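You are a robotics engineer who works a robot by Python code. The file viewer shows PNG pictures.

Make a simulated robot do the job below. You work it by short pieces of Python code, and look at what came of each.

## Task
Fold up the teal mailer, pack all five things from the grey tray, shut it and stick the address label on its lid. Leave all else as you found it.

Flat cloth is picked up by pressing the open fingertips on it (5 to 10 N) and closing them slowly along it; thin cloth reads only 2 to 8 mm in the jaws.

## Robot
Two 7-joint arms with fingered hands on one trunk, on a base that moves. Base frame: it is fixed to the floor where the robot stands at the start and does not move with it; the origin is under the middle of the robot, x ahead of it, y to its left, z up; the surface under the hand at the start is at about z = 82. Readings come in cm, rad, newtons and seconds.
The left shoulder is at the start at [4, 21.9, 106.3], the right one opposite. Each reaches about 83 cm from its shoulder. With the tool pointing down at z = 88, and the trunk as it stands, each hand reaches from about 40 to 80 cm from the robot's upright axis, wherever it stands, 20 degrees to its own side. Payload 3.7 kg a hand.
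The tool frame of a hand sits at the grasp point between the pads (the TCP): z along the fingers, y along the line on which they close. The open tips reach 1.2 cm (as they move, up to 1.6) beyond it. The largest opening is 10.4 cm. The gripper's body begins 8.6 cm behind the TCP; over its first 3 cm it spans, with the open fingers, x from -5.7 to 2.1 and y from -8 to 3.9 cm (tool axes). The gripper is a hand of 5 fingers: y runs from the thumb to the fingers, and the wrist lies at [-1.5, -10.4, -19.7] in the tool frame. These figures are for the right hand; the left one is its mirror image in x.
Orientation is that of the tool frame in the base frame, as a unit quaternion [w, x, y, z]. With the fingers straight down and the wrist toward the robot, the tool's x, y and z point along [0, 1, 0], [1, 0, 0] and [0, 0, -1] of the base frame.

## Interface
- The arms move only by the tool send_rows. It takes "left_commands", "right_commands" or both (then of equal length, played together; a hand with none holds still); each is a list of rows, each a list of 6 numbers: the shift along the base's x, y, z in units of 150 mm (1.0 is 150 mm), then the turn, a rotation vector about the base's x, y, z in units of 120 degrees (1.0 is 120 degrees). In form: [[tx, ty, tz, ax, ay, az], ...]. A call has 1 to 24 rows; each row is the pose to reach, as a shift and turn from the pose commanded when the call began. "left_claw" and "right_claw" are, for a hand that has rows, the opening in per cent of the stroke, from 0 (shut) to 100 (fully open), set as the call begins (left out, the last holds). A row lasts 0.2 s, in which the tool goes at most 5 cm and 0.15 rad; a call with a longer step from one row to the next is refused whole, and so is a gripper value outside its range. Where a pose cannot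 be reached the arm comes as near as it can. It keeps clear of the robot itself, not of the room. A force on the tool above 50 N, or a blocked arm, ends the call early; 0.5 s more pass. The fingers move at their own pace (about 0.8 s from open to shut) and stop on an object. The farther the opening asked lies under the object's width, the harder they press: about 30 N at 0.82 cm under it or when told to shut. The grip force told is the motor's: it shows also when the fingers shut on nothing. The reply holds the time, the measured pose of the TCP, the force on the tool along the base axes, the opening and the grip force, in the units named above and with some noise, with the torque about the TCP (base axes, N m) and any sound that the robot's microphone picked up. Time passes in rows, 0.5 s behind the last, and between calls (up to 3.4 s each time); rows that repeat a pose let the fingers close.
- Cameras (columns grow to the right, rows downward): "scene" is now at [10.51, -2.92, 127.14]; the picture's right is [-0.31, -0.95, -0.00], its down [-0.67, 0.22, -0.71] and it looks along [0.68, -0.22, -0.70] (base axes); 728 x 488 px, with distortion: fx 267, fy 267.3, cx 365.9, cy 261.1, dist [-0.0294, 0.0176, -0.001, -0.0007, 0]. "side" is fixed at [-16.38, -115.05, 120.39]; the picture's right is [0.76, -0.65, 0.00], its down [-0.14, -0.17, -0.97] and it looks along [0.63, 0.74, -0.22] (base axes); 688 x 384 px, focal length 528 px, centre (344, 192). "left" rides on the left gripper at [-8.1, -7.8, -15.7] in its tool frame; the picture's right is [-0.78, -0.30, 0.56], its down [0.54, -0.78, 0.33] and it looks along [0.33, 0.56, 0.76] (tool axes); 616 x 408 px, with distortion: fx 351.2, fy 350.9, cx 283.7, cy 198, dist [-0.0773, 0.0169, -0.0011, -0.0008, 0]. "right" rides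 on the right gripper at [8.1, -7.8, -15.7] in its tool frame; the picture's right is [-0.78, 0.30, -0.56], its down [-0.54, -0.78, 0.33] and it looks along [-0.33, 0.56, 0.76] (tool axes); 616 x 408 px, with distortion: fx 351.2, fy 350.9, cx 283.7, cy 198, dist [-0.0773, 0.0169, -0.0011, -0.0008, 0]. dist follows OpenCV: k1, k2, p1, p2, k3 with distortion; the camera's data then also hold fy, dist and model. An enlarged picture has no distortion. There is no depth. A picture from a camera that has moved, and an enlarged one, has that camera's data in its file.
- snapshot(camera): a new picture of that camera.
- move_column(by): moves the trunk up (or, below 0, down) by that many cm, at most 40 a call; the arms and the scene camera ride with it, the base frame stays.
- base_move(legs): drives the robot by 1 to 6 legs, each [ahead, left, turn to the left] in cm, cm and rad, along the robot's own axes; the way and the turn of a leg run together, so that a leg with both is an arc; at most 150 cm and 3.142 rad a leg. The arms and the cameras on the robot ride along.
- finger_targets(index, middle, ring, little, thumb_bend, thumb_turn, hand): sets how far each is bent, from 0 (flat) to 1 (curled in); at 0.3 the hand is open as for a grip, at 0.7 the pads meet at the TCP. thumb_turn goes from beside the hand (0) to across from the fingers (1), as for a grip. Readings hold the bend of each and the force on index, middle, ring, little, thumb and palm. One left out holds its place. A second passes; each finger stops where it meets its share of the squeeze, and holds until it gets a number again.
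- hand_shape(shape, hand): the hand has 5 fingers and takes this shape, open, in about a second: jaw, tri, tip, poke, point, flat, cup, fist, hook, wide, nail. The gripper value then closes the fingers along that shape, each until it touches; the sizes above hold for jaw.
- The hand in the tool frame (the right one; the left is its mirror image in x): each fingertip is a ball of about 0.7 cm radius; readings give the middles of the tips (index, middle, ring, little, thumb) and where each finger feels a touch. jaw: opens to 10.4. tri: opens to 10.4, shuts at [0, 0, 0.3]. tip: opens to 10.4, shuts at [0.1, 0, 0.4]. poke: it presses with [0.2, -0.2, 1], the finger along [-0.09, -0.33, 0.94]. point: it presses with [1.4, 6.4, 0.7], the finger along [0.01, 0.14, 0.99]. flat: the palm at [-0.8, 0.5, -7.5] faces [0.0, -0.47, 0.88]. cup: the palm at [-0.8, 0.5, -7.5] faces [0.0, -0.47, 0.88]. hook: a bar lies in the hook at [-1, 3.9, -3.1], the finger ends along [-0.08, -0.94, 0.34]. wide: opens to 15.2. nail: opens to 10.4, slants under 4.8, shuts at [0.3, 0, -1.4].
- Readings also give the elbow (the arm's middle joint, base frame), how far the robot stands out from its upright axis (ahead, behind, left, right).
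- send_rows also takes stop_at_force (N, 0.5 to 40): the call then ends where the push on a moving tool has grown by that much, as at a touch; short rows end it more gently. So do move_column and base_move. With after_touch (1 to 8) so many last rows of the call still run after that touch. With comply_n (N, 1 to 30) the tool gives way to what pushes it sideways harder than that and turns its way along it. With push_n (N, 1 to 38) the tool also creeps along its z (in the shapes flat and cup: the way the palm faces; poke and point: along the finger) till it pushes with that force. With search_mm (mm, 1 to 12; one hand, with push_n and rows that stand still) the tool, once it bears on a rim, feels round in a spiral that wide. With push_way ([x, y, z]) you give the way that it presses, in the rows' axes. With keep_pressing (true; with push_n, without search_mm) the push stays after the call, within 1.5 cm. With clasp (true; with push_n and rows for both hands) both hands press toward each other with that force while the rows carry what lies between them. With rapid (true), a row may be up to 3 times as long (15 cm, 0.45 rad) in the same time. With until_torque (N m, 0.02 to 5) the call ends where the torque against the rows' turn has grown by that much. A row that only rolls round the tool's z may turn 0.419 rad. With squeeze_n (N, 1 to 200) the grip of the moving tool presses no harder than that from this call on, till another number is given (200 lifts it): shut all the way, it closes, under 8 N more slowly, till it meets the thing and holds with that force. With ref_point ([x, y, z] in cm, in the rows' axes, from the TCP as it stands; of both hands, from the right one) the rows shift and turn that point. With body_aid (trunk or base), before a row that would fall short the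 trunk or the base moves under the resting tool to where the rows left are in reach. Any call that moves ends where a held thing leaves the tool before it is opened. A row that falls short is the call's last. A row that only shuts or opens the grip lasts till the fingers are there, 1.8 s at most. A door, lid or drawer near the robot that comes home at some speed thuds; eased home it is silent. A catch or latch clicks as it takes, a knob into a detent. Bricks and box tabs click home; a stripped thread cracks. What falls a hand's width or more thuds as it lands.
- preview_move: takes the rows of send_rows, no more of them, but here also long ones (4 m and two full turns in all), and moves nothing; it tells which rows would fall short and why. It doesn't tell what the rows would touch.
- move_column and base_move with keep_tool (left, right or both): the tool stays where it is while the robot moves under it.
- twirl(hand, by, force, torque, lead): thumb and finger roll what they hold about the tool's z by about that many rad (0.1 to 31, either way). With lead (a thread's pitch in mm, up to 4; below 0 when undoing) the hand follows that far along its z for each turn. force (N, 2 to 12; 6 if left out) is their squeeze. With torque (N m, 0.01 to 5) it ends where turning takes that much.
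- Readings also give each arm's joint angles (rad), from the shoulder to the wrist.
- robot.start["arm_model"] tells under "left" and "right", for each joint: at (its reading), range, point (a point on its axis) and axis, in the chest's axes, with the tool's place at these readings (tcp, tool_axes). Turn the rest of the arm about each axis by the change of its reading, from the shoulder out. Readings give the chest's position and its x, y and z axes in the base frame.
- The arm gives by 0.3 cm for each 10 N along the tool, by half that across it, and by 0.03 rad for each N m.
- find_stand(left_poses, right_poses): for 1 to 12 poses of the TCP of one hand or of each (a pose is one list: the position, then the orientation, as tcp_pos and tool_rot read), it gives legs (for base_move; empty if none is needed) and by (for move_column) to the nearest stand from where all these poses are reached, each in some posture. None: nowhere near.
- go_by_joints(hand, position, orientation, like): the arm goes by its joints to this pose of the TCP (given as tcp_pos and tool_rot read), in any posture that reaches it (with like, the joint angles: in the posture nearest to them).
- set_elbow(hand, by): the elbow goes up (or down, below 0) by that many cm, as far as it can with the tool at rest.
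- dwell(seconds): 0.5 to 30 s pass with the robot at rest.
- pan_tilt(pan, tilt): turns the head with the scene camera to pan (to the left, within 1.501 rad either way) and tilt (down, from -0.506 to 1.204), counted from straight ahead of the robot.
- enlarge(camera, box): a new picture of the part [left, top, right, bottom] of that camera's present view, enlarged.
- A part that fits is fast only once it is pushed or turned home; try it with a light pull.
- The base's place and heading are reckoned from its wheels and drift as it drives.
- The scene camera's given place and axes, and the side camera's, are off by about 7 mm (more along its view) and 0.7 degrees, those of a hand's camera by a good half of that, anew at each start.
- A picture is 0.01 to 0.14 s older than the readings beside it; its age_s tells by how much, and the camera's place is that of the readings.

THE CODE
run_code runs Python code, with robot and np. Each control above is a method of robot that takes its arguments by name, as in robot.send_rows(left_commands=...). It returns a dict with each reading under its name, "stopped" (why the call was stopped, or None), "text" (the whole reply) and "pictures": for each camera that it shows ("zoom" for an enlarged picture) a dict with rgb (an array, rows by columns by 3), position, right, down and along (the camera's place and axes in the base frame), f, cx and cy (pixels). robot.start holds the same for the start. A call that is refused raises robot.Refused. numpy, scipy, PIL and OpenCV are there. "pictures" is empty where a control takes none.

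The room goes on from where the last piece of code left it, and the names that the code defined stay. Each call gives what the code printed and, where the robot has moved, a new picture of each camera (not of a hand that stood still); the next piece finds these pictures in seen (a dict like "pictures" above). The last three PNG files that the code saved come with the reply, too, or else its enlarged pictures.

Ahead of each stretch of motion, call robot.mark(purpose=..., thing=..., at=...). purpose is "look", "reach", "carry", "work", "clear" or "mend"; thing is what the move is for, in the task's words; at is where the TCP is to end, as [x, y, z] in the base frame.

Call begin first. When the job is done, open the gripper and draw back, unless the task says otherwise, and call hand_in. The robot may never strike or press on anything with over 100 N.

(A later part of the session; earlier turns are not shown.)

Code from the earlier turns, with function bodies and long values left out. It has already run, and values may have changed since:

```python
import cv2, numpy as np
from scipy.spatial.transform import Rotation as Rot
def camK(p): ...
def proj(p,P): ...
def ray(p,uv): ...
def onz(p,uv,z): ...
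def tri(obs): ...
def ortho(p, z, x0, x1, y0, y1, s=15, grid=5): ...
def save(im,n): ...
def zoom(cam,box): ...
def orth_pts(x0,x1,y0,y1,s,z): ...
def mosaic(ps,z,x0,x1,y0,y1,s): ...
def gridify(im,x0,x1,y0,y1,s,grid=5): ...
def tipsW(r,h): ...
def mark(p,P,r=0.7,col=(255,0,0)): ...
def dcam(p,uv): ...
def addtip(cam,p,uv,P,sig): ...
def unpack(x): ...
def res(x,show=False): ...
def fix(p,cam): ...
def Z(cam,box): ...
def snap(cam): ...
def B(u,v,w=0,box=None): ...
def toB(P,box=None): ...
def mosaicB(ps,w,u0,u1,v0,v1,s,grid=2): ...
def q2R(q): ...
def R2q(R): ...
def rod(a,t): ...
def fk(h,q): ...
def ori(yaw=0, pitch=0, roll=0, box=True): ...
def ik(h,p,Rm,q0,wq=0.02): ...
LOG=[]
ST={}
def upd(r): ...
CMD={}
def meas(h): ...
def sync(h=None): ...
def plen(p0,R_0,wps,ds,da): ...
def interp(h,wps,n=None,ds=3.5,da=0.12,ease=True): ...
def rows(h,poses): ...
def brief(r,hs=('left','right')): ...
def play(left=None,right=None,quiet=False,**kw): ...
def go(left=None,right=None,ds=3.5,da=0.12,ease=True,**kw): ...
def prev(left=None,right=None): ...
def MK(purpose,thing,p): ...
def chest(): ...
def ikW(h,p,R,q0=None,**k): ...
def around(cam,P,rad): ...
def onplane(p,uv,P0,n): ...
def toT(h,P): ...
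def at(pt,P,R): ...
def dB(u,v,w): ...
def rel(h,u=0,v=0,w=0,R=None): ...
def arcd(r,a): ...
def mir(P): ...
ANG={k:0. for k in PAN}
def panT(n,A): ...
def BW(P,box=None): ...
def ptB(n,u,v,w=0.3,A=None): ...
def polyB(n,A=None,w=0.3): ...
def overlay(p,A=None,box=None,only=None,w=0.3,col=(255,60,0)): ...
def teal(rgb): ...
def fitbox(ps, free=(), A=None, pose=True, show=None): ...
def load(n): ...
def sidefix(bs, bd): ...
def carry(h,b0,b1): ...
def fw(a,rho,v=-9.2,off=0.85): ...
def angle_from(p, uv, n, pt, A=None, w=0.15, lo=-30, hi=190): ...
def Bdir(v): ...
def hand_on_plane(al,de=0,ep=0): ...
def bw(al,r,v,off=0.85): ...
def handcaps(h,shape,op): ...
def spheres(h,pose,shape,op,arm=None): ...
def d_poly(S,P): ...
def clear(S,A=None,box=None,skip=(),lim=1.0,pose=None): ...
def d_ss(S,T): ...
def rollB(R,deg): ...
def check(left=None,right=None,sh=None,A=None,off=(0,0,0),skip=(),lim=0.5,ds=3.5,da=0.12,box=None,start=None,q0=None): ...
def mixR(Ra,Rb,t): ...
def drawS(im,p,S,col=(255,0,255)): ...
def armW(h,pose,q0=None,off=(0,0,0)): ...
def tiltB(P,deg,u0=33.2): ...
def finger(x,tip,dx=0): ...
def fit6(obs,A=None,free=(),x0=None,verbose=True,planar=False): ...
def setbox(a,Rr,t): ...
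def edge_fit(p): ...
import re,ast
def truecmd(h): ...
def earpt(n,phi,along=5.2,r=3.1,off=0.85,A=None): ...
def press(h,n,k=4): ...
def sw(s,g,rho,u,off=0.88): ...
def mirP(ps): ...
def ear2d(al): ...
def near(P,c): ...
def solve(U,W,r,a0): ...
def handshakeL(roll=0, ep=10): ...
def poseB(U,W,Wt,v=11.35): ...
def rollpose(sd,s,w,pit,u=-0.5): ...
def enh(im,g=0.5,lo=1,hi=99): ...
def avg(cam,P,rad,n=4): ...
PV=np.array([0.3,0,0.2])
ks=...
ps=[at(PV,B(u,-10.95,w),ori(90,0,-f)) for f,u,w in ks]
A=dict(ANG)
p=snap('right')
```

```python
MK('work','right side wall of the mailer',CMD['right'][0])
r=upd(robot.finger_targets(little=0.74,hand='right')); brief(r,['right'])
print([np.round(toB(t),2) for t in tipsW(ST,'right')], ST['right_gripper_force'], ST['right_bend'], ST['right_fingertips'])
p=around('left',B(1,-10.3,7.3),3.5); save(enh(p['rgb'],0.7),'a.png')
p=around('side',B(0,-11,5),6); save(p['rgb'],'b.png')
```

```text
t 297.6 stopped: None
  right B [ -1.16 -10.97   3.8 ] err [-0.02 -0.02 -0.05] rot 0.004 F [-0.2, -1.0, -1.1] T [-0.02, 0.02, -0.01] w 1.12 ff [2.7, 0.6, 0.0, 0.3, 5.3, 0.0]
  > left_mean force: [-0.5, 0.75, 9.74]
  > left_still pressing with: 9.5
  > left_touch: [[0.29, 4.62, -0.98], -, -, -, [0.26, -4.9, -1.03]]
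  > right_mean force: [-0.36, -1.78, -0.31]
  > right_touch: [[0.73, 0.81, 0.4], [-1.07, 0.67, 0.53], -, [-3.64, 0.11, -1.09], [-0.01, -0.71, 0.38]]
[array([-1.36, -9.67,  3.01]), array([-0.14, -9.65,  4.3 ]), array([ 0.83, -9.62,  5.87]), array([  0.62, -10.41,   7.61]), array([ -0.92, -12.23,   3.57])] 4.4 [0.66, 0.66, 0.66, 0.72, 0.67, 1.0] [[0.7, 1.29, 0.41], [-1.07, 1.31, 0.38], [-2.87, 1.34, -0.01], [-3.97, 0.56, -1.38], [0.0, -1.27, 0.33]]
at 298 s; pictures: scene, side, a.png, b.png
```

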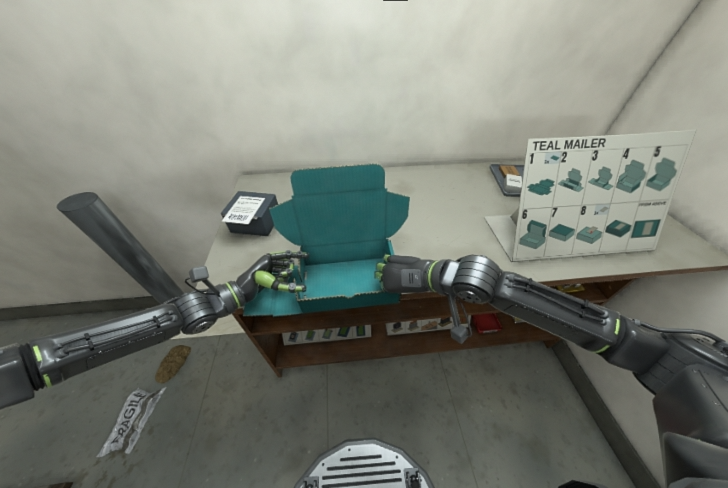

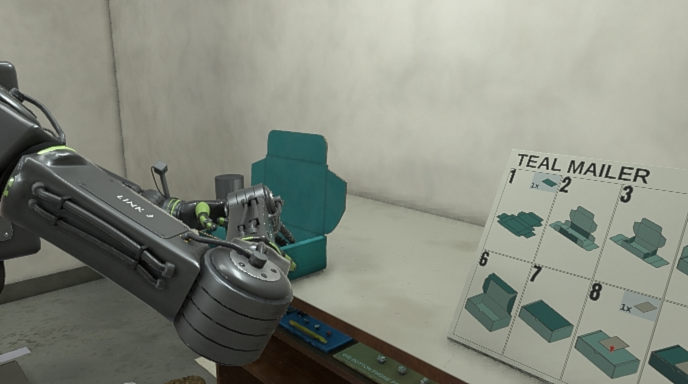

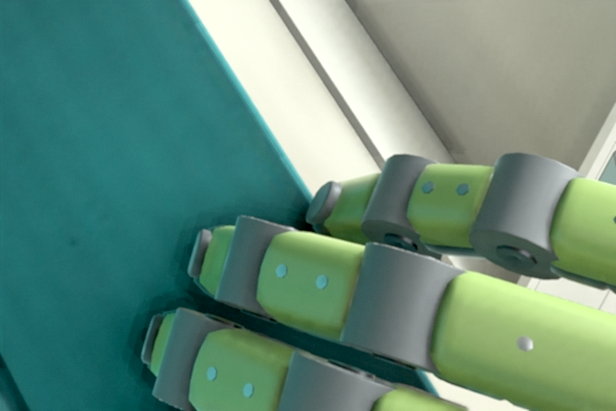

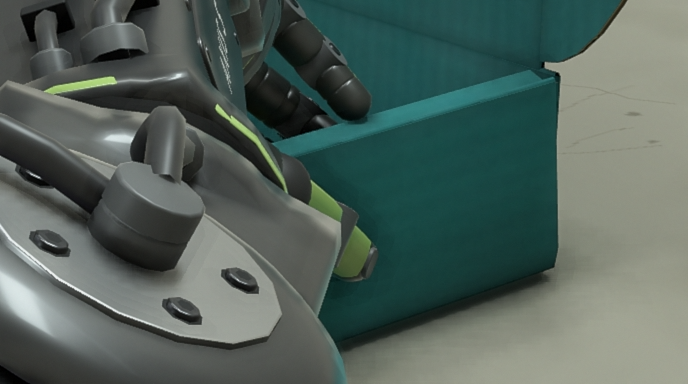

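```python
def turn(ps,axis,deg,about):
    Q=Rot.from_rotvec(np.radians(deg)*np.array(axis,float)); return (about+Q.apply(ps[0]-about),Q*ps[1])
c=B(-1.2,-10.95,3.3); U=dB(1,0,0)
ps=[turn(CMD['right'],U,a,c) for a in (2.5,5,7.5)]
MK('work','right side wall of the mailer',ps[-1][0])
r=play(right=ps)
def touchB(h):
    p,R=meas(h); out=[]
    m=re.search(h+r'_touch: (.*)',LOG[-1]['text'])
    if not m: return None
    for x in ast.literal_eval(m.group(1).replace('-,','None,').replace('-]','None]')):
        out.append(None if x is None else np.round(toB(p+R.apply(x)),2))
    return out
print([np.round(toB(t),2) for t in tipsW(ST,'right')], ST['right_gripper_force'], ST['right_bend'], ST['right_fingertips']); print(touchB('right'))
p=around('left',B(1,-10.3,5),7); save(enh(p['rgb'],0.7),'a.png')
p=around('side',B(0,-11,5),6); save(p['rgb'],'b.png')
```

```text
t 298.7 stopped: None
  right B [ -1.12 -11.     3.79] err [ 0.02  0.03 -0.06] rot 0.008 F [-0.2, 0.9, -1.0] T [-0.09, 0.01, 0.05] w 1.13 ff [2.1, 1.1, 0.5, 2.3, 5.9, 0.0]
  > left_still pressing with: 9.5
  > left_touch: [[0.25, 4.68, -1.13], -, -, -, [0.15, -4.91, -1.01]]
  > right_touch: [[0.56, 0.67, 0.38], [-1.19, 0.68, 0.47], [-2.76, 0.75, -0.02], [-3.84, 0.51, -0.84], [0.08, -0.71, 0.27]]
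  > right joints allow a turn about the tool's z of: [1.396, -4.014]
[array([-1.31, -9.62,  3.17]), array([-0.11, -9.76,  4.46]), array([ 0.85, -9.92,  6.02]), array([  0.63, -10.91,   7.65]), array([ -0.88, -12.23,   3.4 ])] 5.9 [0.66, 0.65, 0.66, 0.72, 0.67, 1.0] [[0.7, 1.29, 0.41], [-1.07, 1.31, 0.38], [-2.87, 1.34, -0.01], [-3.97, 0.56, -1.38], [0.0, -1.27, 0.33]]
[array([ -1.24, -10.25,   3.21]), array([  0.04, -10.38,   4.41]), array([  0.77, -10.49,   5.88]), array([  0.93, -10.9 ,   7.18]), array([ -0.98, -11.67,   3.46])]
at 299 s; pictures: scene, right, side, a.png, b.png
```

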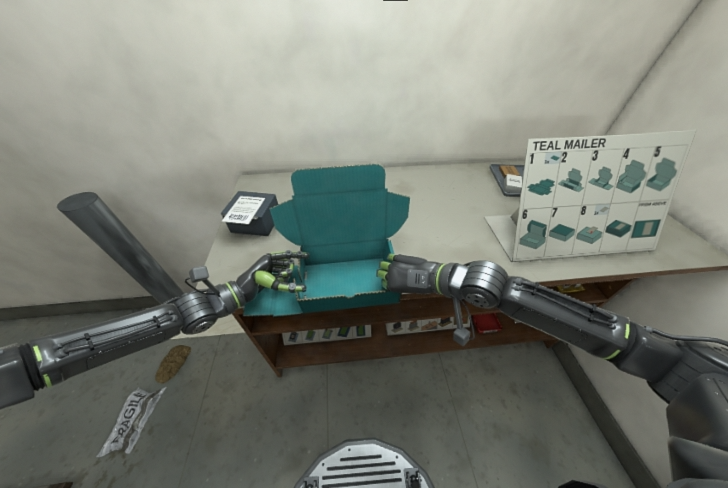

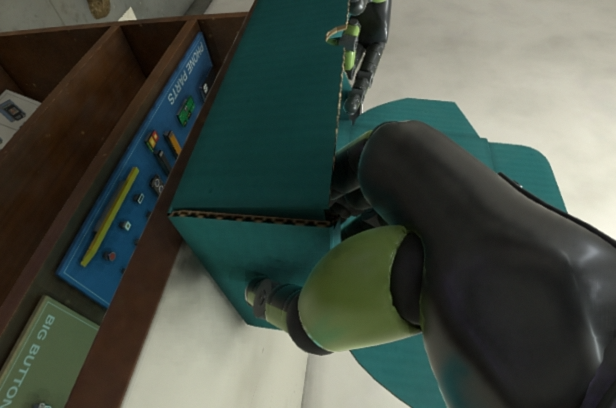

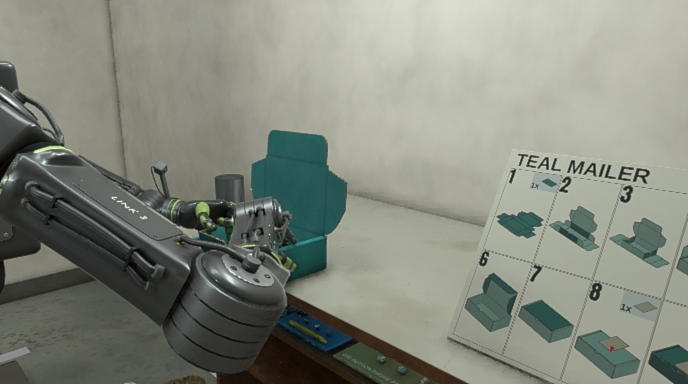

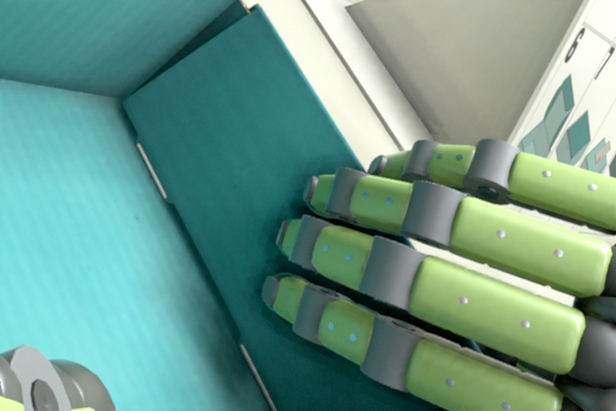

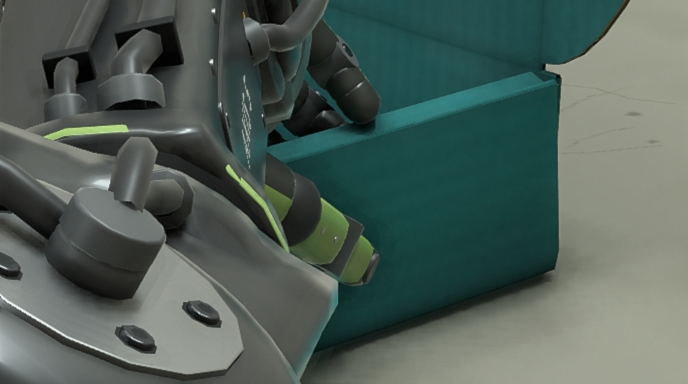

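```python
ps=[rel('right',0,0,-0.2),rel('right',0,0,-0.4)]
MK('work','right side wall of the mailer',ps[-1][0]-[0,0,0.6])
r=play(right=ps,squeeze_n=18)
r=upd(robot.finger_targets(index=0.73,middle=0.7,thumb_bend=0.73,hand='right')); brief(r,['right'])
print([np.round(toB(t),2) for t in tipsW(ST,'right')], ST['right_gripper_force'], ST['right_bend']); print(touchB('right'))
ps=[rel('right',0,0,-0.25*k) for k in range(1,6)]
r=play(right=ps,stop_at_force=20)
print([np.round(toB(t),2) for t in tipsW(ST,'right')], ST['right_gripper_force'], ST['right_bend']); print(touchB('right'))
p=around('left',B(1,-10.3,4),8); save(enh(p['rgb'],0.7),'a.png')
p=around('side',B(0,-11,5),6); save(p['rgb'],'b.png')
```

```text
t 299.4 stopped: None
  right B [ -1.03 -10.85   3.73] err [0.11 0.18 0.28] rot 0.013 F [-1.0, 2.5, 5.7] T [-0.24, -0.06, 0.09] w 1.12 ff [2.0, 0.5, 0.0, 8.1, 7.4, 0.0]
  > left_still pressing with: 9.5
  > left_touch: [[0.16, 4.67, -1.09], -, -, -, [0.17, -4.91, -0.93]]
  > right_touch: [[0.61, 0.66, 0.41], [-1.07, 0.66, 0.41], -, [-3.63, 0.39, -0.96], [0.11, -0.7, 0.34]]
  > right joints allow a turn about the tool's z of: [1.396, -4.014]
t 300.7 stopped: None
  right B [ -1.14 -11.04   3.64] err [-0.   -0.01  0.19] rot 0.008 F [-2.9, -0.6, 3.6] T [-0.05, -0.02, 0.0] w 0.84 ff [4.4, 3.7, 0.7, 0.0, 9.8, 0.1]
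  > left_mean force: [0.05, 0.68, 9.4]
  > left_still pressing with: 9.5
  > left_touch: [[0.2, 4.7, -1.15], -, -, -, [0.24, -4.94, -0.95]]
  > right_mean force: [-1.25, 0.46, 4.48]
  > right_touch: [[0.59, 0.62, 0.32], [-1.23, 0.68, 0.46], [-2.84, 0.75, -0.05], -, [0.03, -0.57, 0.42]]
[array([-1.34, -9.9 ,  3.14]), array([ 0.02, -9.91,  4.28]), array([ 0.83, -9.96,  5.88]), array([ -0.04, -11.84,   7.5 ]), array([ -0.79, -12.11,   3.19])] 9.4 [0.68, 0.65, 0.66, 0.76, 0.7, 1.0]
[array([ -1.32, -10.34,   3.08]), array([  0.04, -10.43,   4.3 ]), array([  0.78, -10.55,   5.81]), None, array([ -0.85, -11.56,   3.26])]
t 302.1 stopped: None
  right B [ -1.08 -11.01   3.2 ] err [0.06 0.02 1.  ] rot 0.019 F [-3.4, -2.4, 16.6] T [-0.01, 0.06, -0.03] w 0.89 ff [7.2, 3.6, 0.9, 2.1, 11.1, 0.0]
  > left_still pressing with: 9.5
  > left_touch: [[0.21, 4.72, -1.08], -, -, -, [0.12, -4.89, -1.02]]
  > right_touch: [[0.56, 0.5, 0.31], [-1.2, 0.68, 0.5], [-2.82, 0.79, 0.02], [-3.44, 0.13, -1.48], [-0.19, -0.54, 0.35]]
  > right joints allow a turn about the tool's z of: [1.396, -4.014]
[array([-1.28, -9.87,  2.71]), array([ 0.07, -9.89,  3.87]), array([ 0.84, -9.88,  5.46]), array([  0.04, -11.95,   7.14]), array([ -0.58, -12.06,   3.05])] 12.4 [0.68, 0.65, 0.65, 0.76, 0.7, 1.0]
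[array([ -1.24, -10.43,   2.65]), array([  0.1 , -10.4 ,   3.82]), array([  0.86, -10.49,   5.34]), array([  0.19, -11.35,   6.71]), array([ -0.69, -11.52,   3.03])]
at 302 s; pictures: scene, right, side, a.png, b.png
```

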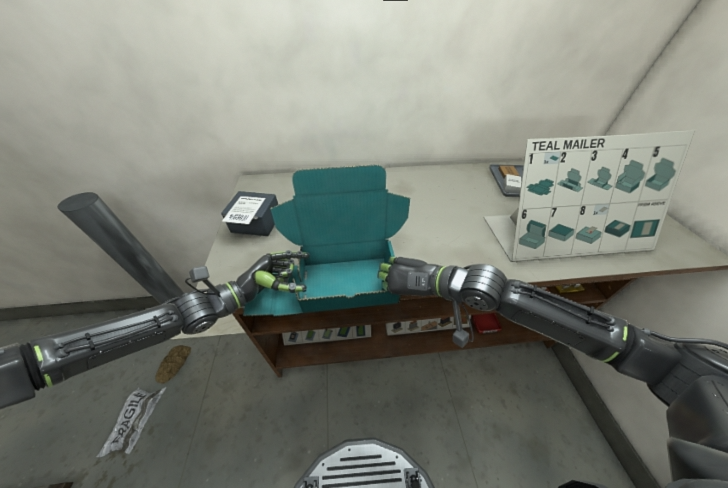

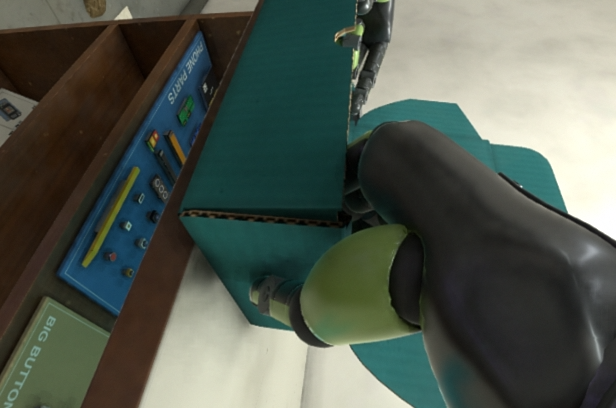

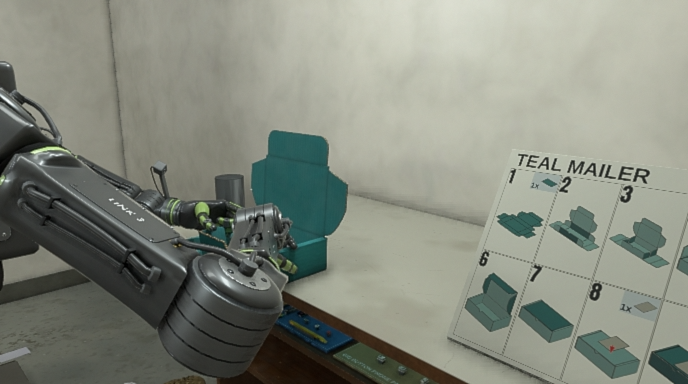

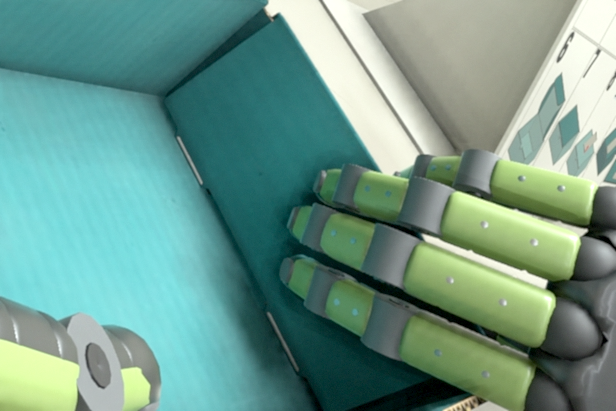

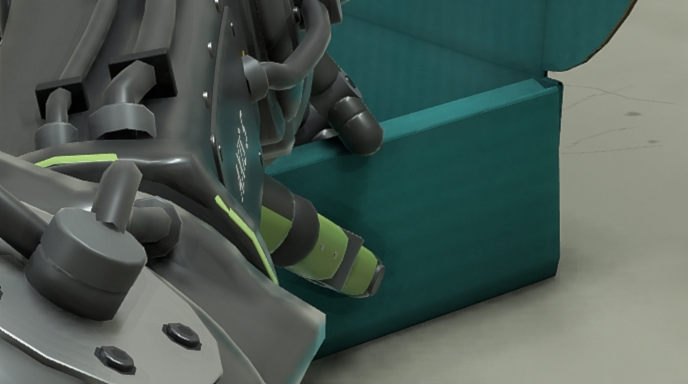

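```python
print(LOG[-1]['text'])
pa=avg('left',B(-4.5,-10.5,3),5); pb=avg('left',B(4.8,-10.7,3.3),4.5); pc=avg('right',B(-6.5,-10.8,6),3.5)
save(enh(pa['rgb']),'a.png'); save(enh(pb['rgb']),'b.png'); save(enh(pc['rgb'],0.5),'c.png')
```

```text
time_s: 302.1
left_tcp_pos: [36.83, -17.56, 88.48]
left_tool_rot: [0.458, 0.544, 0.54, -0.451]
left_ft_force: [0.6, 1.3, 10.2]
left_still pressing with: 9.5
left_torque: [0.08, 0.04, -0.03]
left_width: 8.46
left_gripper_force: 0.6
left_shape: tip
left_bend: [0.38, 0.94, 0.96, 0.97, 0.38, 0.96]
left_finger forces: [5.1, 0.0, 0.1, 0.0, 4.5, 0.0]
left_fingertips: [[-0.21, 4.87, 0.53], [0.91, -0.28, -4.81], [2.48, -0.67, -5.73], [3.63, -0.86, -6.3], [-0.51, -4.77, 0.29]]
left_touch: [[0.21, 4.72, -1.08], -, -, -, [0.12, -4.89, -1.02]]
left_joint angles: [0.993, 0.998, -1.599, 1.688, 0.826, 0.346, 1.766]
left_elbow: [7.24, 19.19, 104.05]
right_tcp_pos: [36.1, -38.84, 85.05]
right_tool_rot: [0.397, 0.021, 0.915, 0.066]
right_ft_force: [-3.4, -2.4, 16.6]
right_torque: [-0.01, 0.06, -0.03]
right_width: 0.89
right_gripper_force: 12.4
right_shape: fingers
right_bend: [0.68, 0.65, 0.65, 0.76, 0.7, 1.0]
right_finger forces: [7.2, 3.6, 0.9, 2.1, 11.1, 0.0]
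right_fingertips: [[0.6, 1.06, 0.3], [-1.16, 1.19, 0.5], [-2.84, 1.41, -0.01], [-3.71, -0.4, -1.94], [-0.33, -1.07, 0.36]]
right_touch: [[0.56, 0.5, 0.31], [-1.2, 0.68, 0.5], [-2.82, 0.79, 0.02], [-3.44, 0.13, -1.48], [-0.19, -0.54, 0.35]]
right_joint angles: [0.7, 0.916, -1.066, 2.014, 0.866, -0.485, -0.764]
right_elbow: [4.68, -74.42, 99.01]
right joints allow a turn about the tool's z of: [1.396, -4.014]
trunk travel left (down, up): [-38.0, 9.2]
robot x, y, heading: [-12.78, -28.17, -0.011]
stands out: [55.6, 35.8, 54.2, 53.5]
chest position: [-13.19, -28.03, 114.3]
chest axes: [[0.9999, -0.01, 0.0013], [0.01, 0.9999, 0.0], [-0.0013, 0.0, 1.0]]
head pan, tilt: [-0.068, 0.85]
at 302 s; pictures: a.png, b.png, c.png
```

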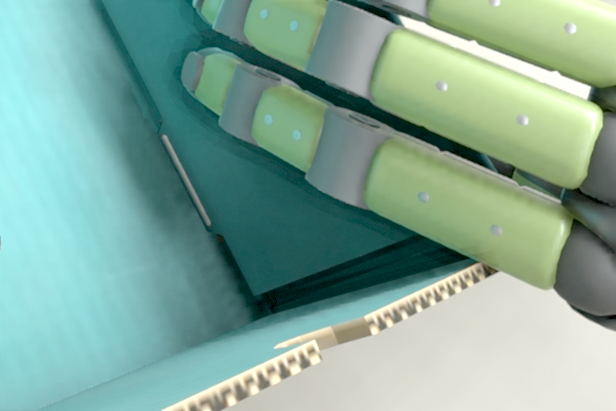

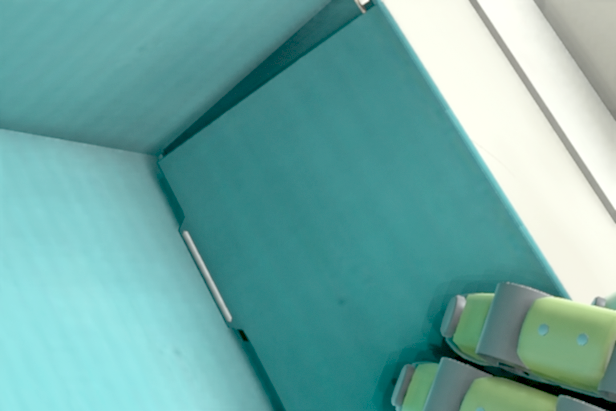

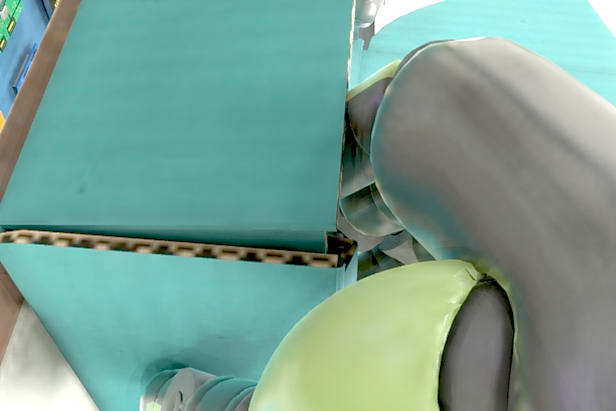

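```python
c=B(-1.0,-11.0,2.0)
ps=[turn(CMD['right'],U,a,c) for a in (-2,-4,-6,-8,-10)]
MK('work','right side wall of the mailer',ps[-1][0])
r=play(right=ps)
print([np.round(toB(t),2) for t in tipsW(ST,'right')], ST['right_gripper_force'], ST['right_bend']); print(touchB('right'))
p=around('left',B(1,-10.3,4),8); save(enh(p['rgb'],0.7),'a.png')
p=around('side',B(0,-11,5),6); save(p['rgb'],'b.png')
```

```text
t 303.4 stopped: None
  right B [ -1.02 -11.05   3.38] err [ 0.12 -0.06  1.18] rot 0.021 F [-1.6, -7.7, 16.8] T [0.42, 0.51, 0.09] w 0.9 ff [13.3, 3.5, 0.0, 3.5, 9.1, 0.0]
  > left_still pressing with: 9.5
  > left_touch: [[0.27, 4.75, -1.11], -, -, -, [0.11, -4.91, -1.11]]
  > right_touch: [[1.58, 2.89, -6.47], [-1.07, 0.74, 0.68], -, [-3.38, -0.22, -1.53], [-0.06, -0.51, 0.31]]
  > right joints allow a turn about the tool's z of: [1.571, -3.84]
[array([-1.19, -9.85,  2.63]), array([ 0.15, -9.85,  3.84]), array([ 0.95, -9.7 ,  5.37]), array([  0.03, -11.56,   7.49]), array([ -0.72, -12.18,   3.27])] 14.7 [0.67, 0.65, 0.66, 0.77, 0.7, 1.0]
[array([-6.77, -8.07,  6.67]), array([  0.21, -10.3 ,   3.66]), None, array([  0.22, -11.19,   6.88]), array([ -0.76, -11.56,   3.22])]
at 303 s; pictures: scene, right, side, a.png, b.png
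```

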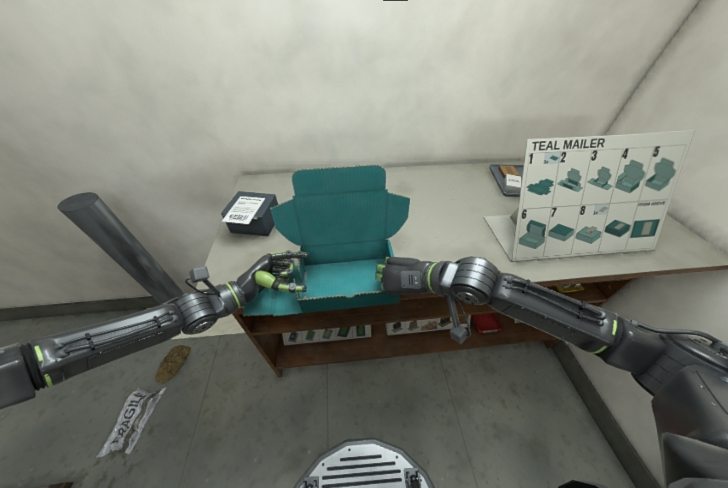

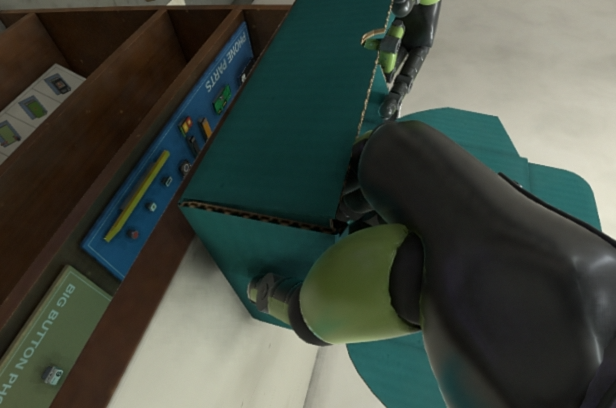

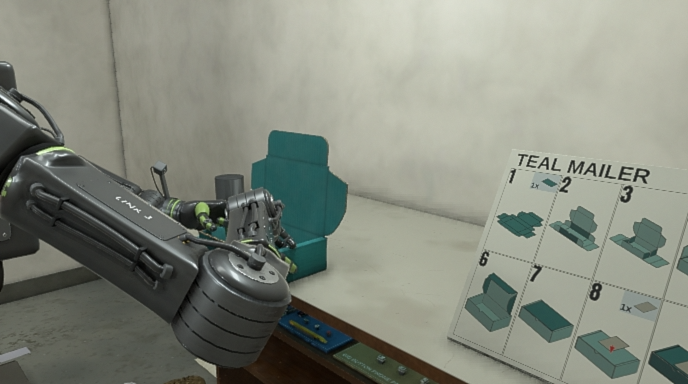

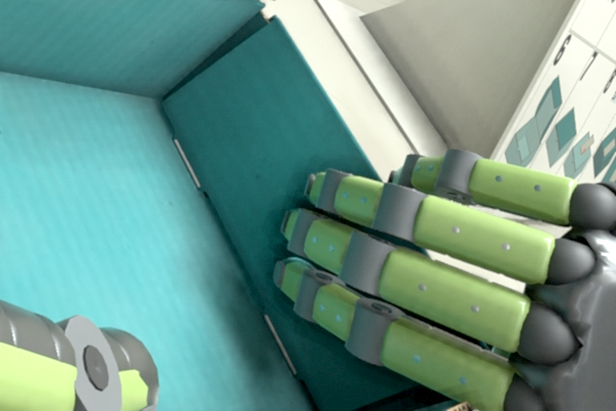

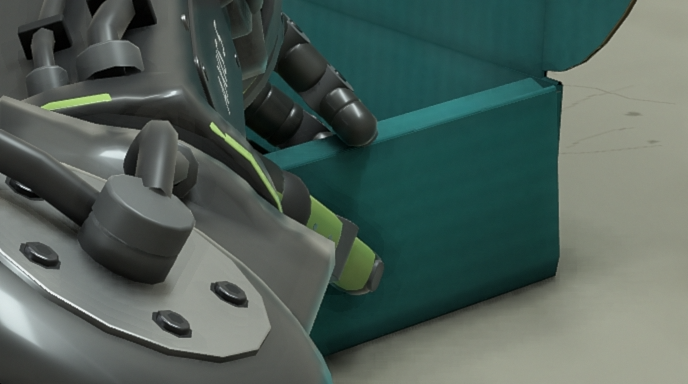

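```python
V=dB(0,1,0); c=B(-1.0,-11.0,2.0)
ps=[turn(CMD['right'],V,a,c) for a in (2.5,5,7.5)]
ps=[(p+dB(0,0,0.15*(k+1)),R) for k,(p,R) in enumerate(ps)]
MK('work','right side wall of the mailer',ps[-1][0])
r=play(right=ps)
print([np.round(toB(t),2) for t in tipsW(ST,'right')], ST['right_gripper_force'], ST['right_bend']); print(touchB('right'))
r=upd(robot.finger_targets(little=0.72,hand='right')); brief(r,['right'])
print([np.round(toB(t),2) for t in tipsW(ST,'right')], ST['right_gripper_force'], ST['right_bend']); print(touchB('right'))
p=around('left',B(1,-10.3,4),8); save(enh(p['rgb'],0.7),'a.png')
p=around('side',B(0,-11,5),6); save(p['rgb'],'b.png')
```

```text
t 304.3 stopped: None
  right B [ -1.06 -11.04   3.43] err [ 0.05 -0.05  0.76] rot 0.020 F [0.6, -3.5, 8.4] T [0.1, -0.21, 0.0] w 0.97 ff [2.8, 3.5, 0.0, 5.6, 8.1, 0.0]
  > left_still pressing with: 9.5
  > left_touch: [[0.13, 4.78, -1.09], -, -, -, [0.13, -4.94, -1.09]]
  > right_touch: [[0.71, 0.7, 0.37], [-1.07, 0.7, 0.57], -, [-3.52, -0.31, -1.7], [-0.04, -0.6, 0.38]]
  > right joints allow a turn about the tool's z of: [1.92, -3.84]
[array([-1.39, -9.87,  2.68]), array([ 0.15, -9.83,  3.73]), array([ 1.12, -9.65,  5.16]), array([  0.42, -11.57,   7.56]), array([ -0.77, -12.17,   3.31])] 10.0 [0.66, 0.65, 0.66, 0.78, 0.7, 1.0]
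[array([ -1.37, -10.37,   2.66]), array([  0.12, -10.32,   3.64]), None, array([  0.57, -11.19,   6.99]), array([ -0.78, -11.64,   3.19])]
t 305.2 stopped: None
  right B [ -1.07 -10.96   3.35] err [0.04 0.03 0.68] rot 0.021 F [-1.4, -4.3, 10.7] T [0.18, -0.23, -0.03] w 0.98 ff [2.9, 4.6, 0.0, 8.1, 7.3, 0.0]
  > left_mean force: [0.28, 0.93, 9.92]
  > left_still pressing with: 9.5
  > left_touch: [[0.12, 4.83, -1.1], -, -, -, [0.09, -4.93, -1.06]]
  > right_mean force: [-0.88, -4.52, 9.68]
  > right_touch: [[0.75, 0.84, 0.45], [-1.21, 0.74, 0.64], -, [-3.61, -0.2, -1.58], [-0.12, -0.55, 0.25]]
[array([-1.37, -9.66,  2.58]), array([ 0.14, -9.75,  3.66]), array([ 1.11, -9.59,  5.08]), array([  0.62, -11.27,   7.44]), array([ -0.71, -11.97,   3.2 ])] 11.5 [0.65, 0.65, 0.66, 0.77, 0.7, 1.0]
[array([ -1.36, -10.15,   2.49]), array([  0.27, -10.2 ,   3.6 ]), None, array([  0.7 , -11.02,   6.87]), array([ -0.82, -11.51,   3.25])]
at 305 s; pictures: scene, right, side, a.png, b.png
```

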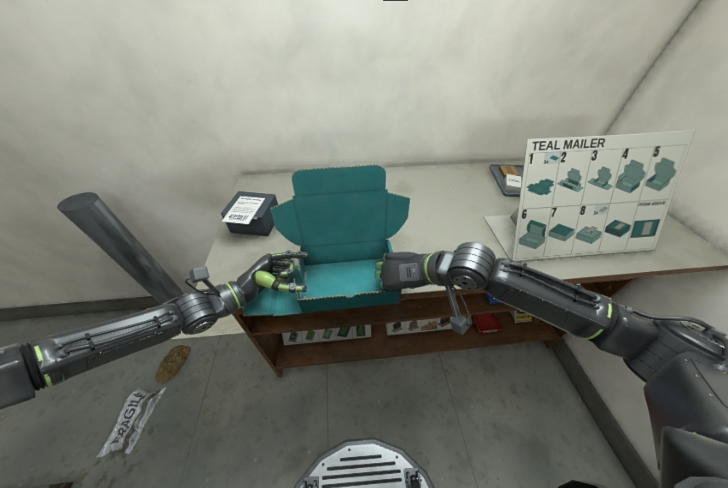

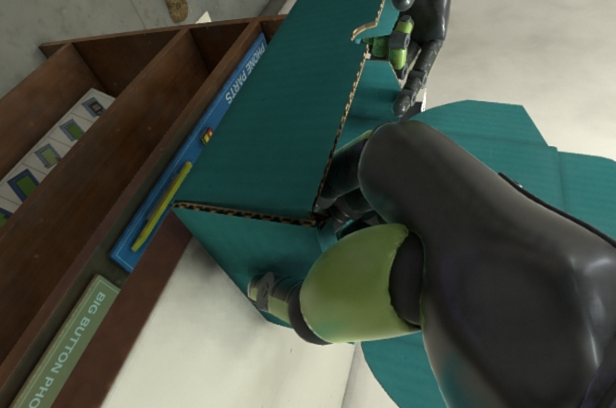

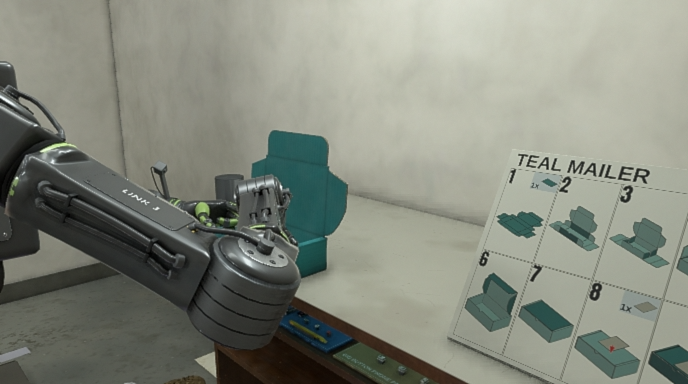

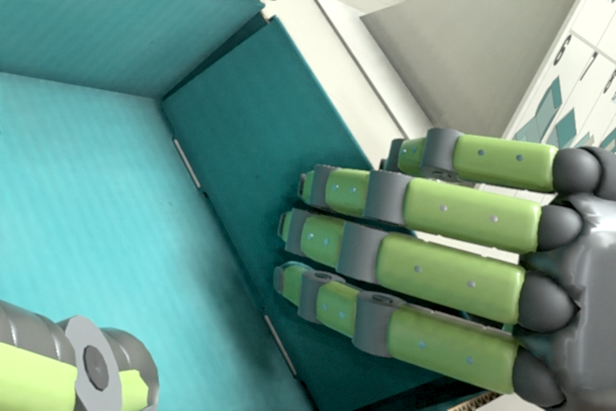

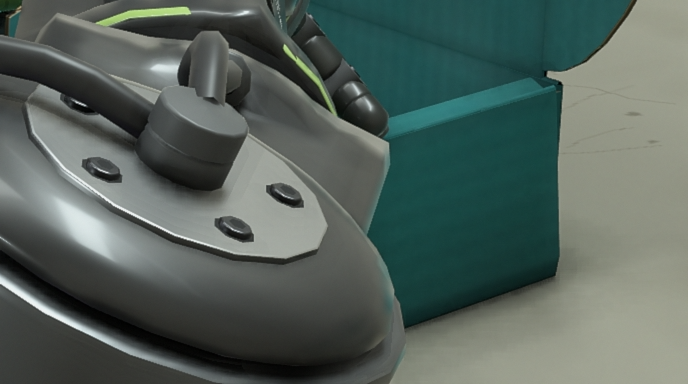

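```python
ps=[rel('right',0,0.0,-0.22*k) for k in range(1,6)]
MK('work','right side wall of the mailer',ps[-1][0]+[0,0,1.2])
r=play(right=ps)
print([np.round(toB(t),2) for t in tipsW(ST,'right')], ST['right_gripper_force'], ST['right_bend']); print(touchB('right'))
p=around('left',B(1,-10.3,4),8); save(enh(p['rgb'],0.7),'a.png')
p=around('side',B(0,-11,5),6); save(p['rgb'],'b.png')
```

```text
t 306.7 stopped: None
  right B [ -1.01 -10.83   2.98] err [0.1  0.16 1.41] rot 0.040 F [-5.4, -6.3, 23.7] T [0.1, -0.41, -0.05] w 0.99 ff [2.8, 3.8, 0.0, 14.2, 10.1, 0.0]
  > left_still pressing with: 9.5
  > left_touch: [[0.2, 4.78, -1.08], -, -, -, [0.13, -4.88, -0.99]]
  > right_touch: [[0.71, 0.63, 0.41], [-1.07, 0.67, 0.66], -, [-3.96, -0.04, -1.7], [-0.11, -0.61, 0.26]]
  > right joints allow a turn about the tool's z of: [1.745, -3.84]
[array([-1.3 , -9.63,  2.23]), array([ 0.19, -9.62,  3.31]), array([ 1.13, -9.45,  4.76]), array([  0.65, -11.39,   7.33]), array([ -0.54, -11.96,   2.85])] 15.4 [0.66, 0.65, 0.66, 0.77, 0.7, 1.0]
[array([ -1.28, -10.23,   2.18]), array([  0.23, -10.14,   3.15]), None, array([  0.88, -10.71,   6.85]), array([ -0.75, -11.44,   2.88])]
at 307 s; pictures: scene, right, side, a.png, b.png
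```

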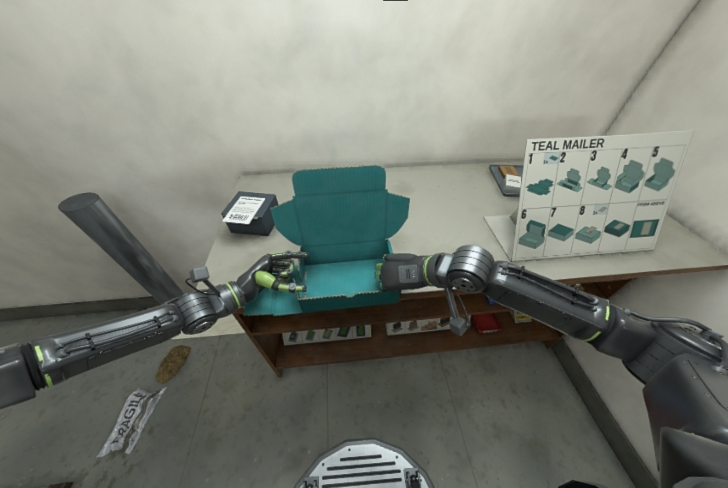

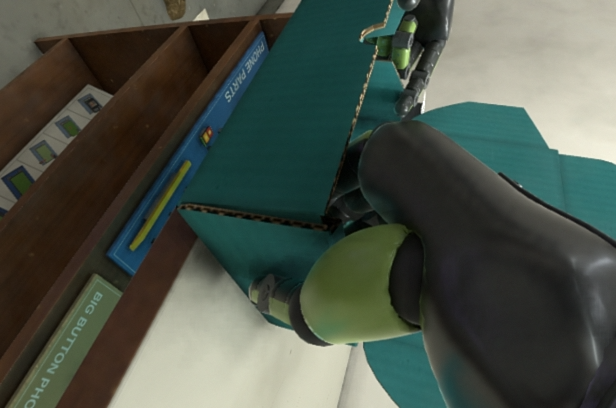

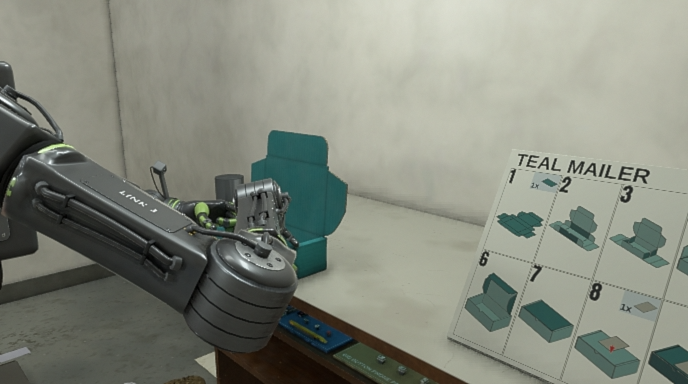

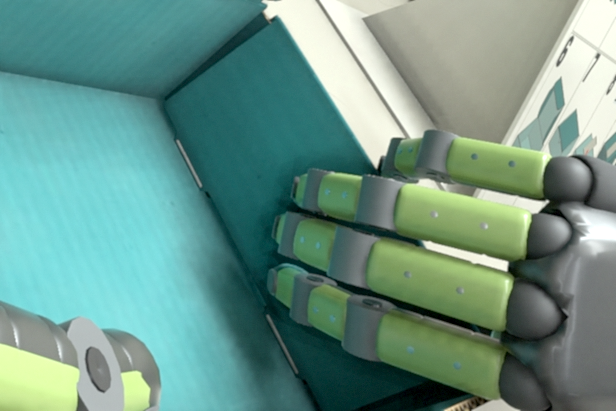

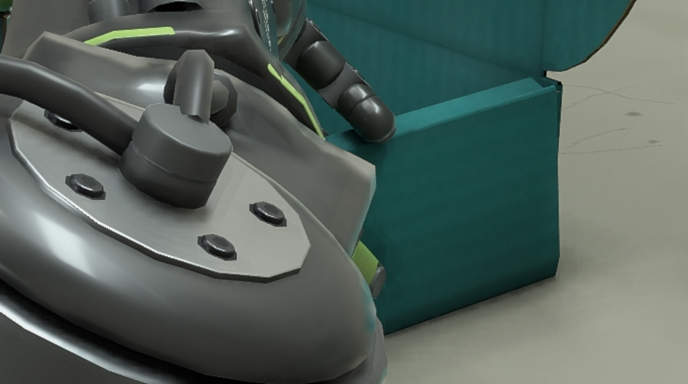

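```python
MK('work','right side wall of the mailer',meas('right')[0])
r=play(right=[CMD['right']],squeeze_n=200,quiet=True)
r=upd(robot.finger_targets(index=0.78,middle=0.76,thumb_bend=0.78,hand='right')); brief(r,['right'])
print([np.round(toB(t),2) for t in tipsW(ST,'right')], ST['right_gripper_force'], ST['right_bend']); print(touchB('right'))
p=around('left',B(1,-10.3,4),8); save(enh(p['rgb'],0.7),'a.png')
p=around('side',B(0,-11,5),6); save(p['rgb'],'b.png')
```

```text
t 308.4 stopped: None
  right B [ -0.9  -11.03   2.9 ] err [ 0.21 -0.04  1.33] rot 0.043 F [-2.9, -8.7, 20.8] T [0.29, -0.48, -0.16] w 0.49 ff [8.5, 8.7, 0.0, 21.6, 16.8, 0.0]
  > left_mean force: [0.95, 0.58, 9.02]
  > left_still pressing with: 9.5
  > left_touch: [[0.18, 4.83, -1.11], -, -, -, [0.08, -4.94, -1.04]]
  > right_mean force: [-3.43, -6.98, 21.82]
  > right_touch: [[0.58, 0.55, 0.25], [-0.83, 0.49, 0.39], -, [-3.99, -0.1, -1.66], [-0.07, -0.48, 0.24]]
[array([ -1.06, -10.13,   2.27]), array([  0.06, -10.1 ,   3.14]), array([ 1.25, -9.67,  4.69]), array([  0.83, -11.57,   7.27]), array([ -0.63, -12.09,   2.74])] 28.1 [0.7, 0.69, 0.66, 0.77, 0.68, 1.0]
[array([ -1.18, -10.49,   2.32]), array([ -0.02, -10.53,   3.13]), None, array([  1.03, -11.01,   6.77]), array([ -0.69, -11.51,   2.78])]
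at 308 s; pictures: scene, right, side, a.png, b.png
```

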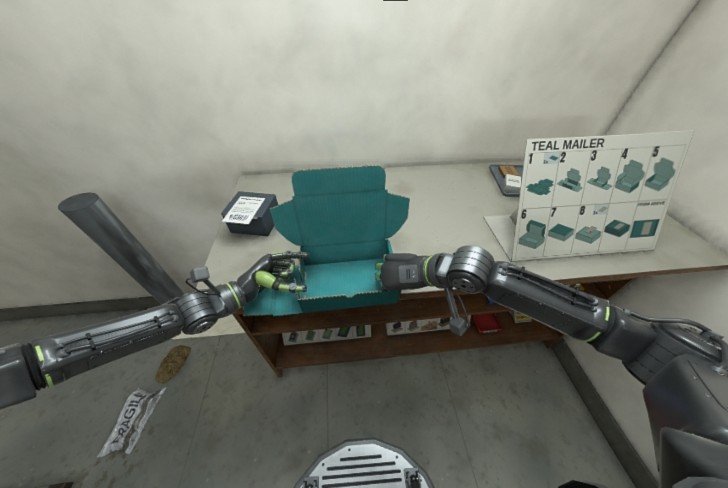

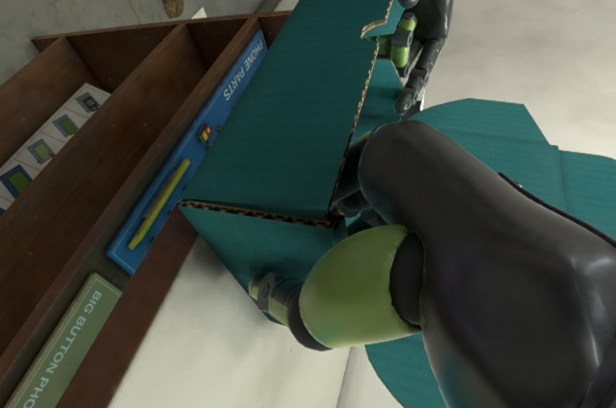

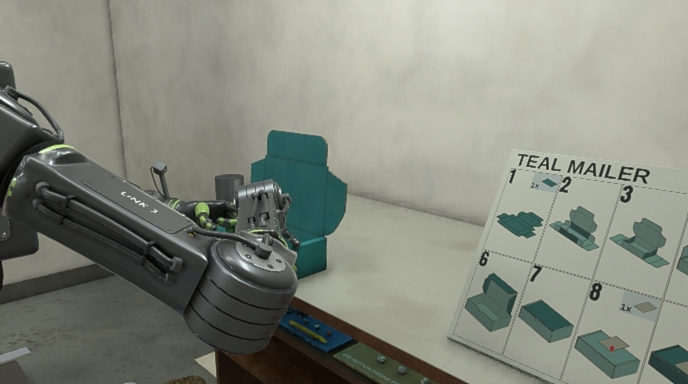

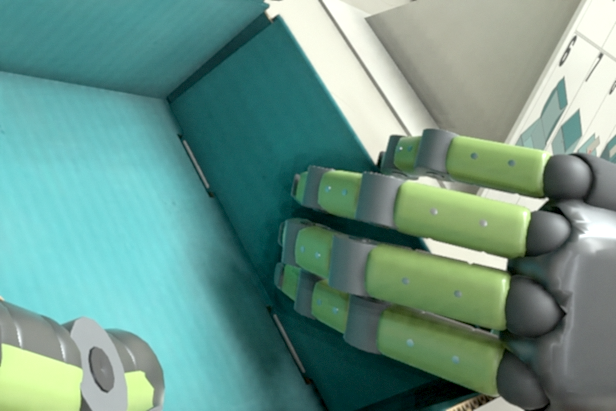

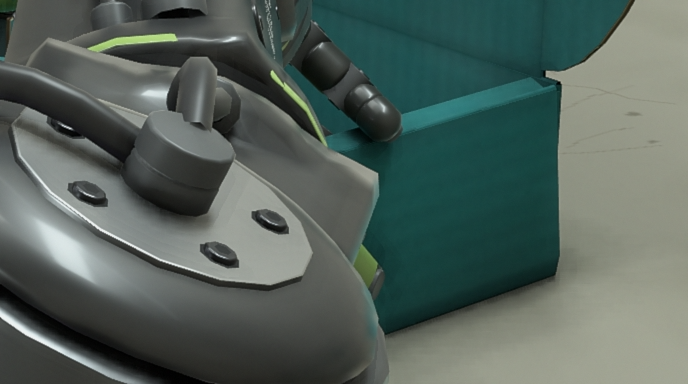

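```python
print(LOG[-1]['text'][-600:])
pa=avg('left',B(-3.2,-10.6,0.5),2.2); pb=avg('left',B(4.8,-10.5,0.5),2.4); pc=avg('side',B(6,-11,6.5),2.5)
save(enh(pa['rgb']),'a.png'); save(enh(pb['rgb']),'b.png'); save(enh(pc['rgb'],0.6),'c.png')
```

```text
0.52, 0.92, 0.35], [-0.9, 0.92, 0.42], [-2.82, 1.3, 0.02], [-4.16, -0.67, -2.16], [-0.08, -1.06, 0.32]]
right_touch: [[0.58, 0.55, 0.25], [-0.83, 0.49, 0.39], -, [-3.99, -0.1, -1.66], [-0.07, -0.48, 0.24]]
right_joint angles: [0.817, 0.84, -1.094, 1.993, 0.909, -0.768, -0.761]
right_elbow: [7.55, -72.69, 99.4]
trunk travel left (down, up): [-38.0, 9.2]
robot x, y, heading: [-12.78, -28.18, -0.011]
stands out: [55.5, 35.9, 54.1, 51.8]
chest position: [-13.18, -28.03, 114.24]
chest axes: [[0.9999, -0.0101, 0.0018], [0.0101, 0.9999, 0.0007], [-0.0019, -0.0007, 1.0]]
head pan, tilt: [-0.068, 0.85]
at 308 s; pictures: a.png, b.png, c.png
```

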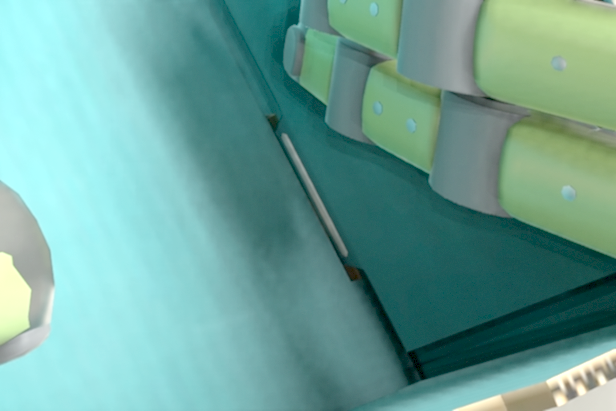

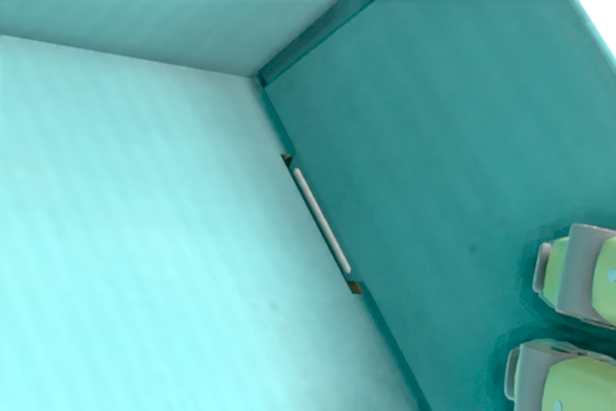

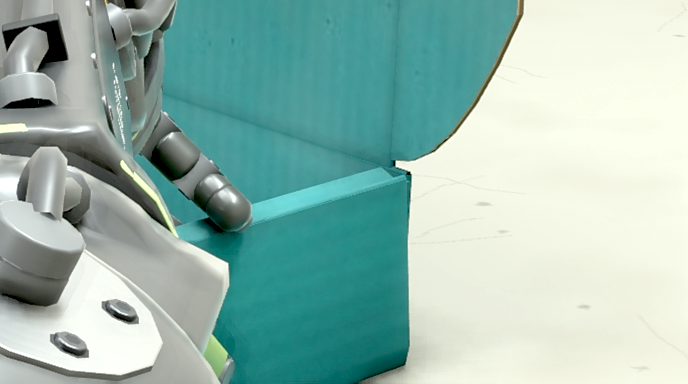

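```python
truecmd('left'); print(toB(CMD['left'][0]), toB(meas('left')[0]))
cr=CMD['right']
MK('work','front and back wall of the mailer',meas('left')[0])
r=play(left=[CMD['left']]*5,push_n=20,push_way=[0,0,-1],keep_pressing=True)
brief(r,['right'])
print([np.round(toB(t),2) for t in tipsW(ST,'right')], ST['right_gripper_force'], ST['right_bend']); print(touchB('right'))
pa=avg('left',B(1,-10.3,4),8); pb=avg('left',B(4.8,-10.5,0.5),2.4); pc=avg('side',B(6,-11,6.5),2.5)
save(enh(pa['rgb']),'a.png'); save(enh(pb['rgb']),'b.png'); save(enh(pc['rgb'],0.6),'c.png')
```

```text
[-0.07 10.32  5.84] [-0.14 10.18  6.45]
t 309.8 stopped: None
  left B [-0.15 10.2   6.2 ] err [-0.08 -0.13  0.36] rot 0.011 F [1.3, 0.6, 18.8] T [0.19, -0.11, -0.03] w 8.46 ff [10.5, 0.0, 0.0, 0.1, 8.6, 0.1]
  > left_mean force: [0.75, 0.79, 15.62]
  > left_still pressing with: 20
  > left_touch: [[0.01, 4.91, -1.09], -, -, -, [-0.16, -4.97, -1.06]]
  > right_mean force: [-1.35, -6.92, 21.13]
  > right_touch: [[0.62, 0.5, 0.29], [-0.85, 0.54, 0.31], -, [-3.99, -0.13, -1.71], [-0.11, -0.49, 0.19]]
  > left joints allow a turn about the tool's z of: [1.92, -0.873]
t 309.8 stopped: None
  right B [ -0.91 -11.04   2.9 ] err [ 0.2  -0.05  1.33] rot 0.045 F [-0.7, -6.7, 20.0] T [0.3, -0.44, -0.11] w 0.49 ff [8.7, 8.8, 0.1, 21.3, 16.2, 0.0]
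  > left_mean force: [0.75, 0.79, 15.62]
  > left_still pressing with: 20
  > left_touch: [[0.01, 4.91, -1.09], -, -, -, [-0.16, -4.97, -1.06]]
  > right_mean force: [-1.35, -6.92, 21.13]
  > right_touch: [[0.62, 0.5, 0.29], [-0.85, 0.54, 0.31], -, [-3.99, -0.13, -1.71], [-0.11, -0.49, 0.19]]
  > left joints allow a turn about the tool's z of: [1.92, -0.873]
[array([ -1.07, -10.14,   2.27]), array([  0.04, -10.11,   3.15]), array([ 1.23, -9.68,  4.69]), array([  0.82, -11.58,   7.28]), array([ -0.64, -12.1 ,   2.74])] 27.4 [0.7, 0.69, 0.66, 0.77, 0.68, 1.0]
[array([ -1.19, -10.56,   2.26]), array([ -0.06, -10.49,   3.21]), None, array([  0.98, -11.05,   6.81]), array([ -0.7 , -11.53,   2.84])]
at 310 s; pictures: scene, side, a.png, b.png, c.png
```

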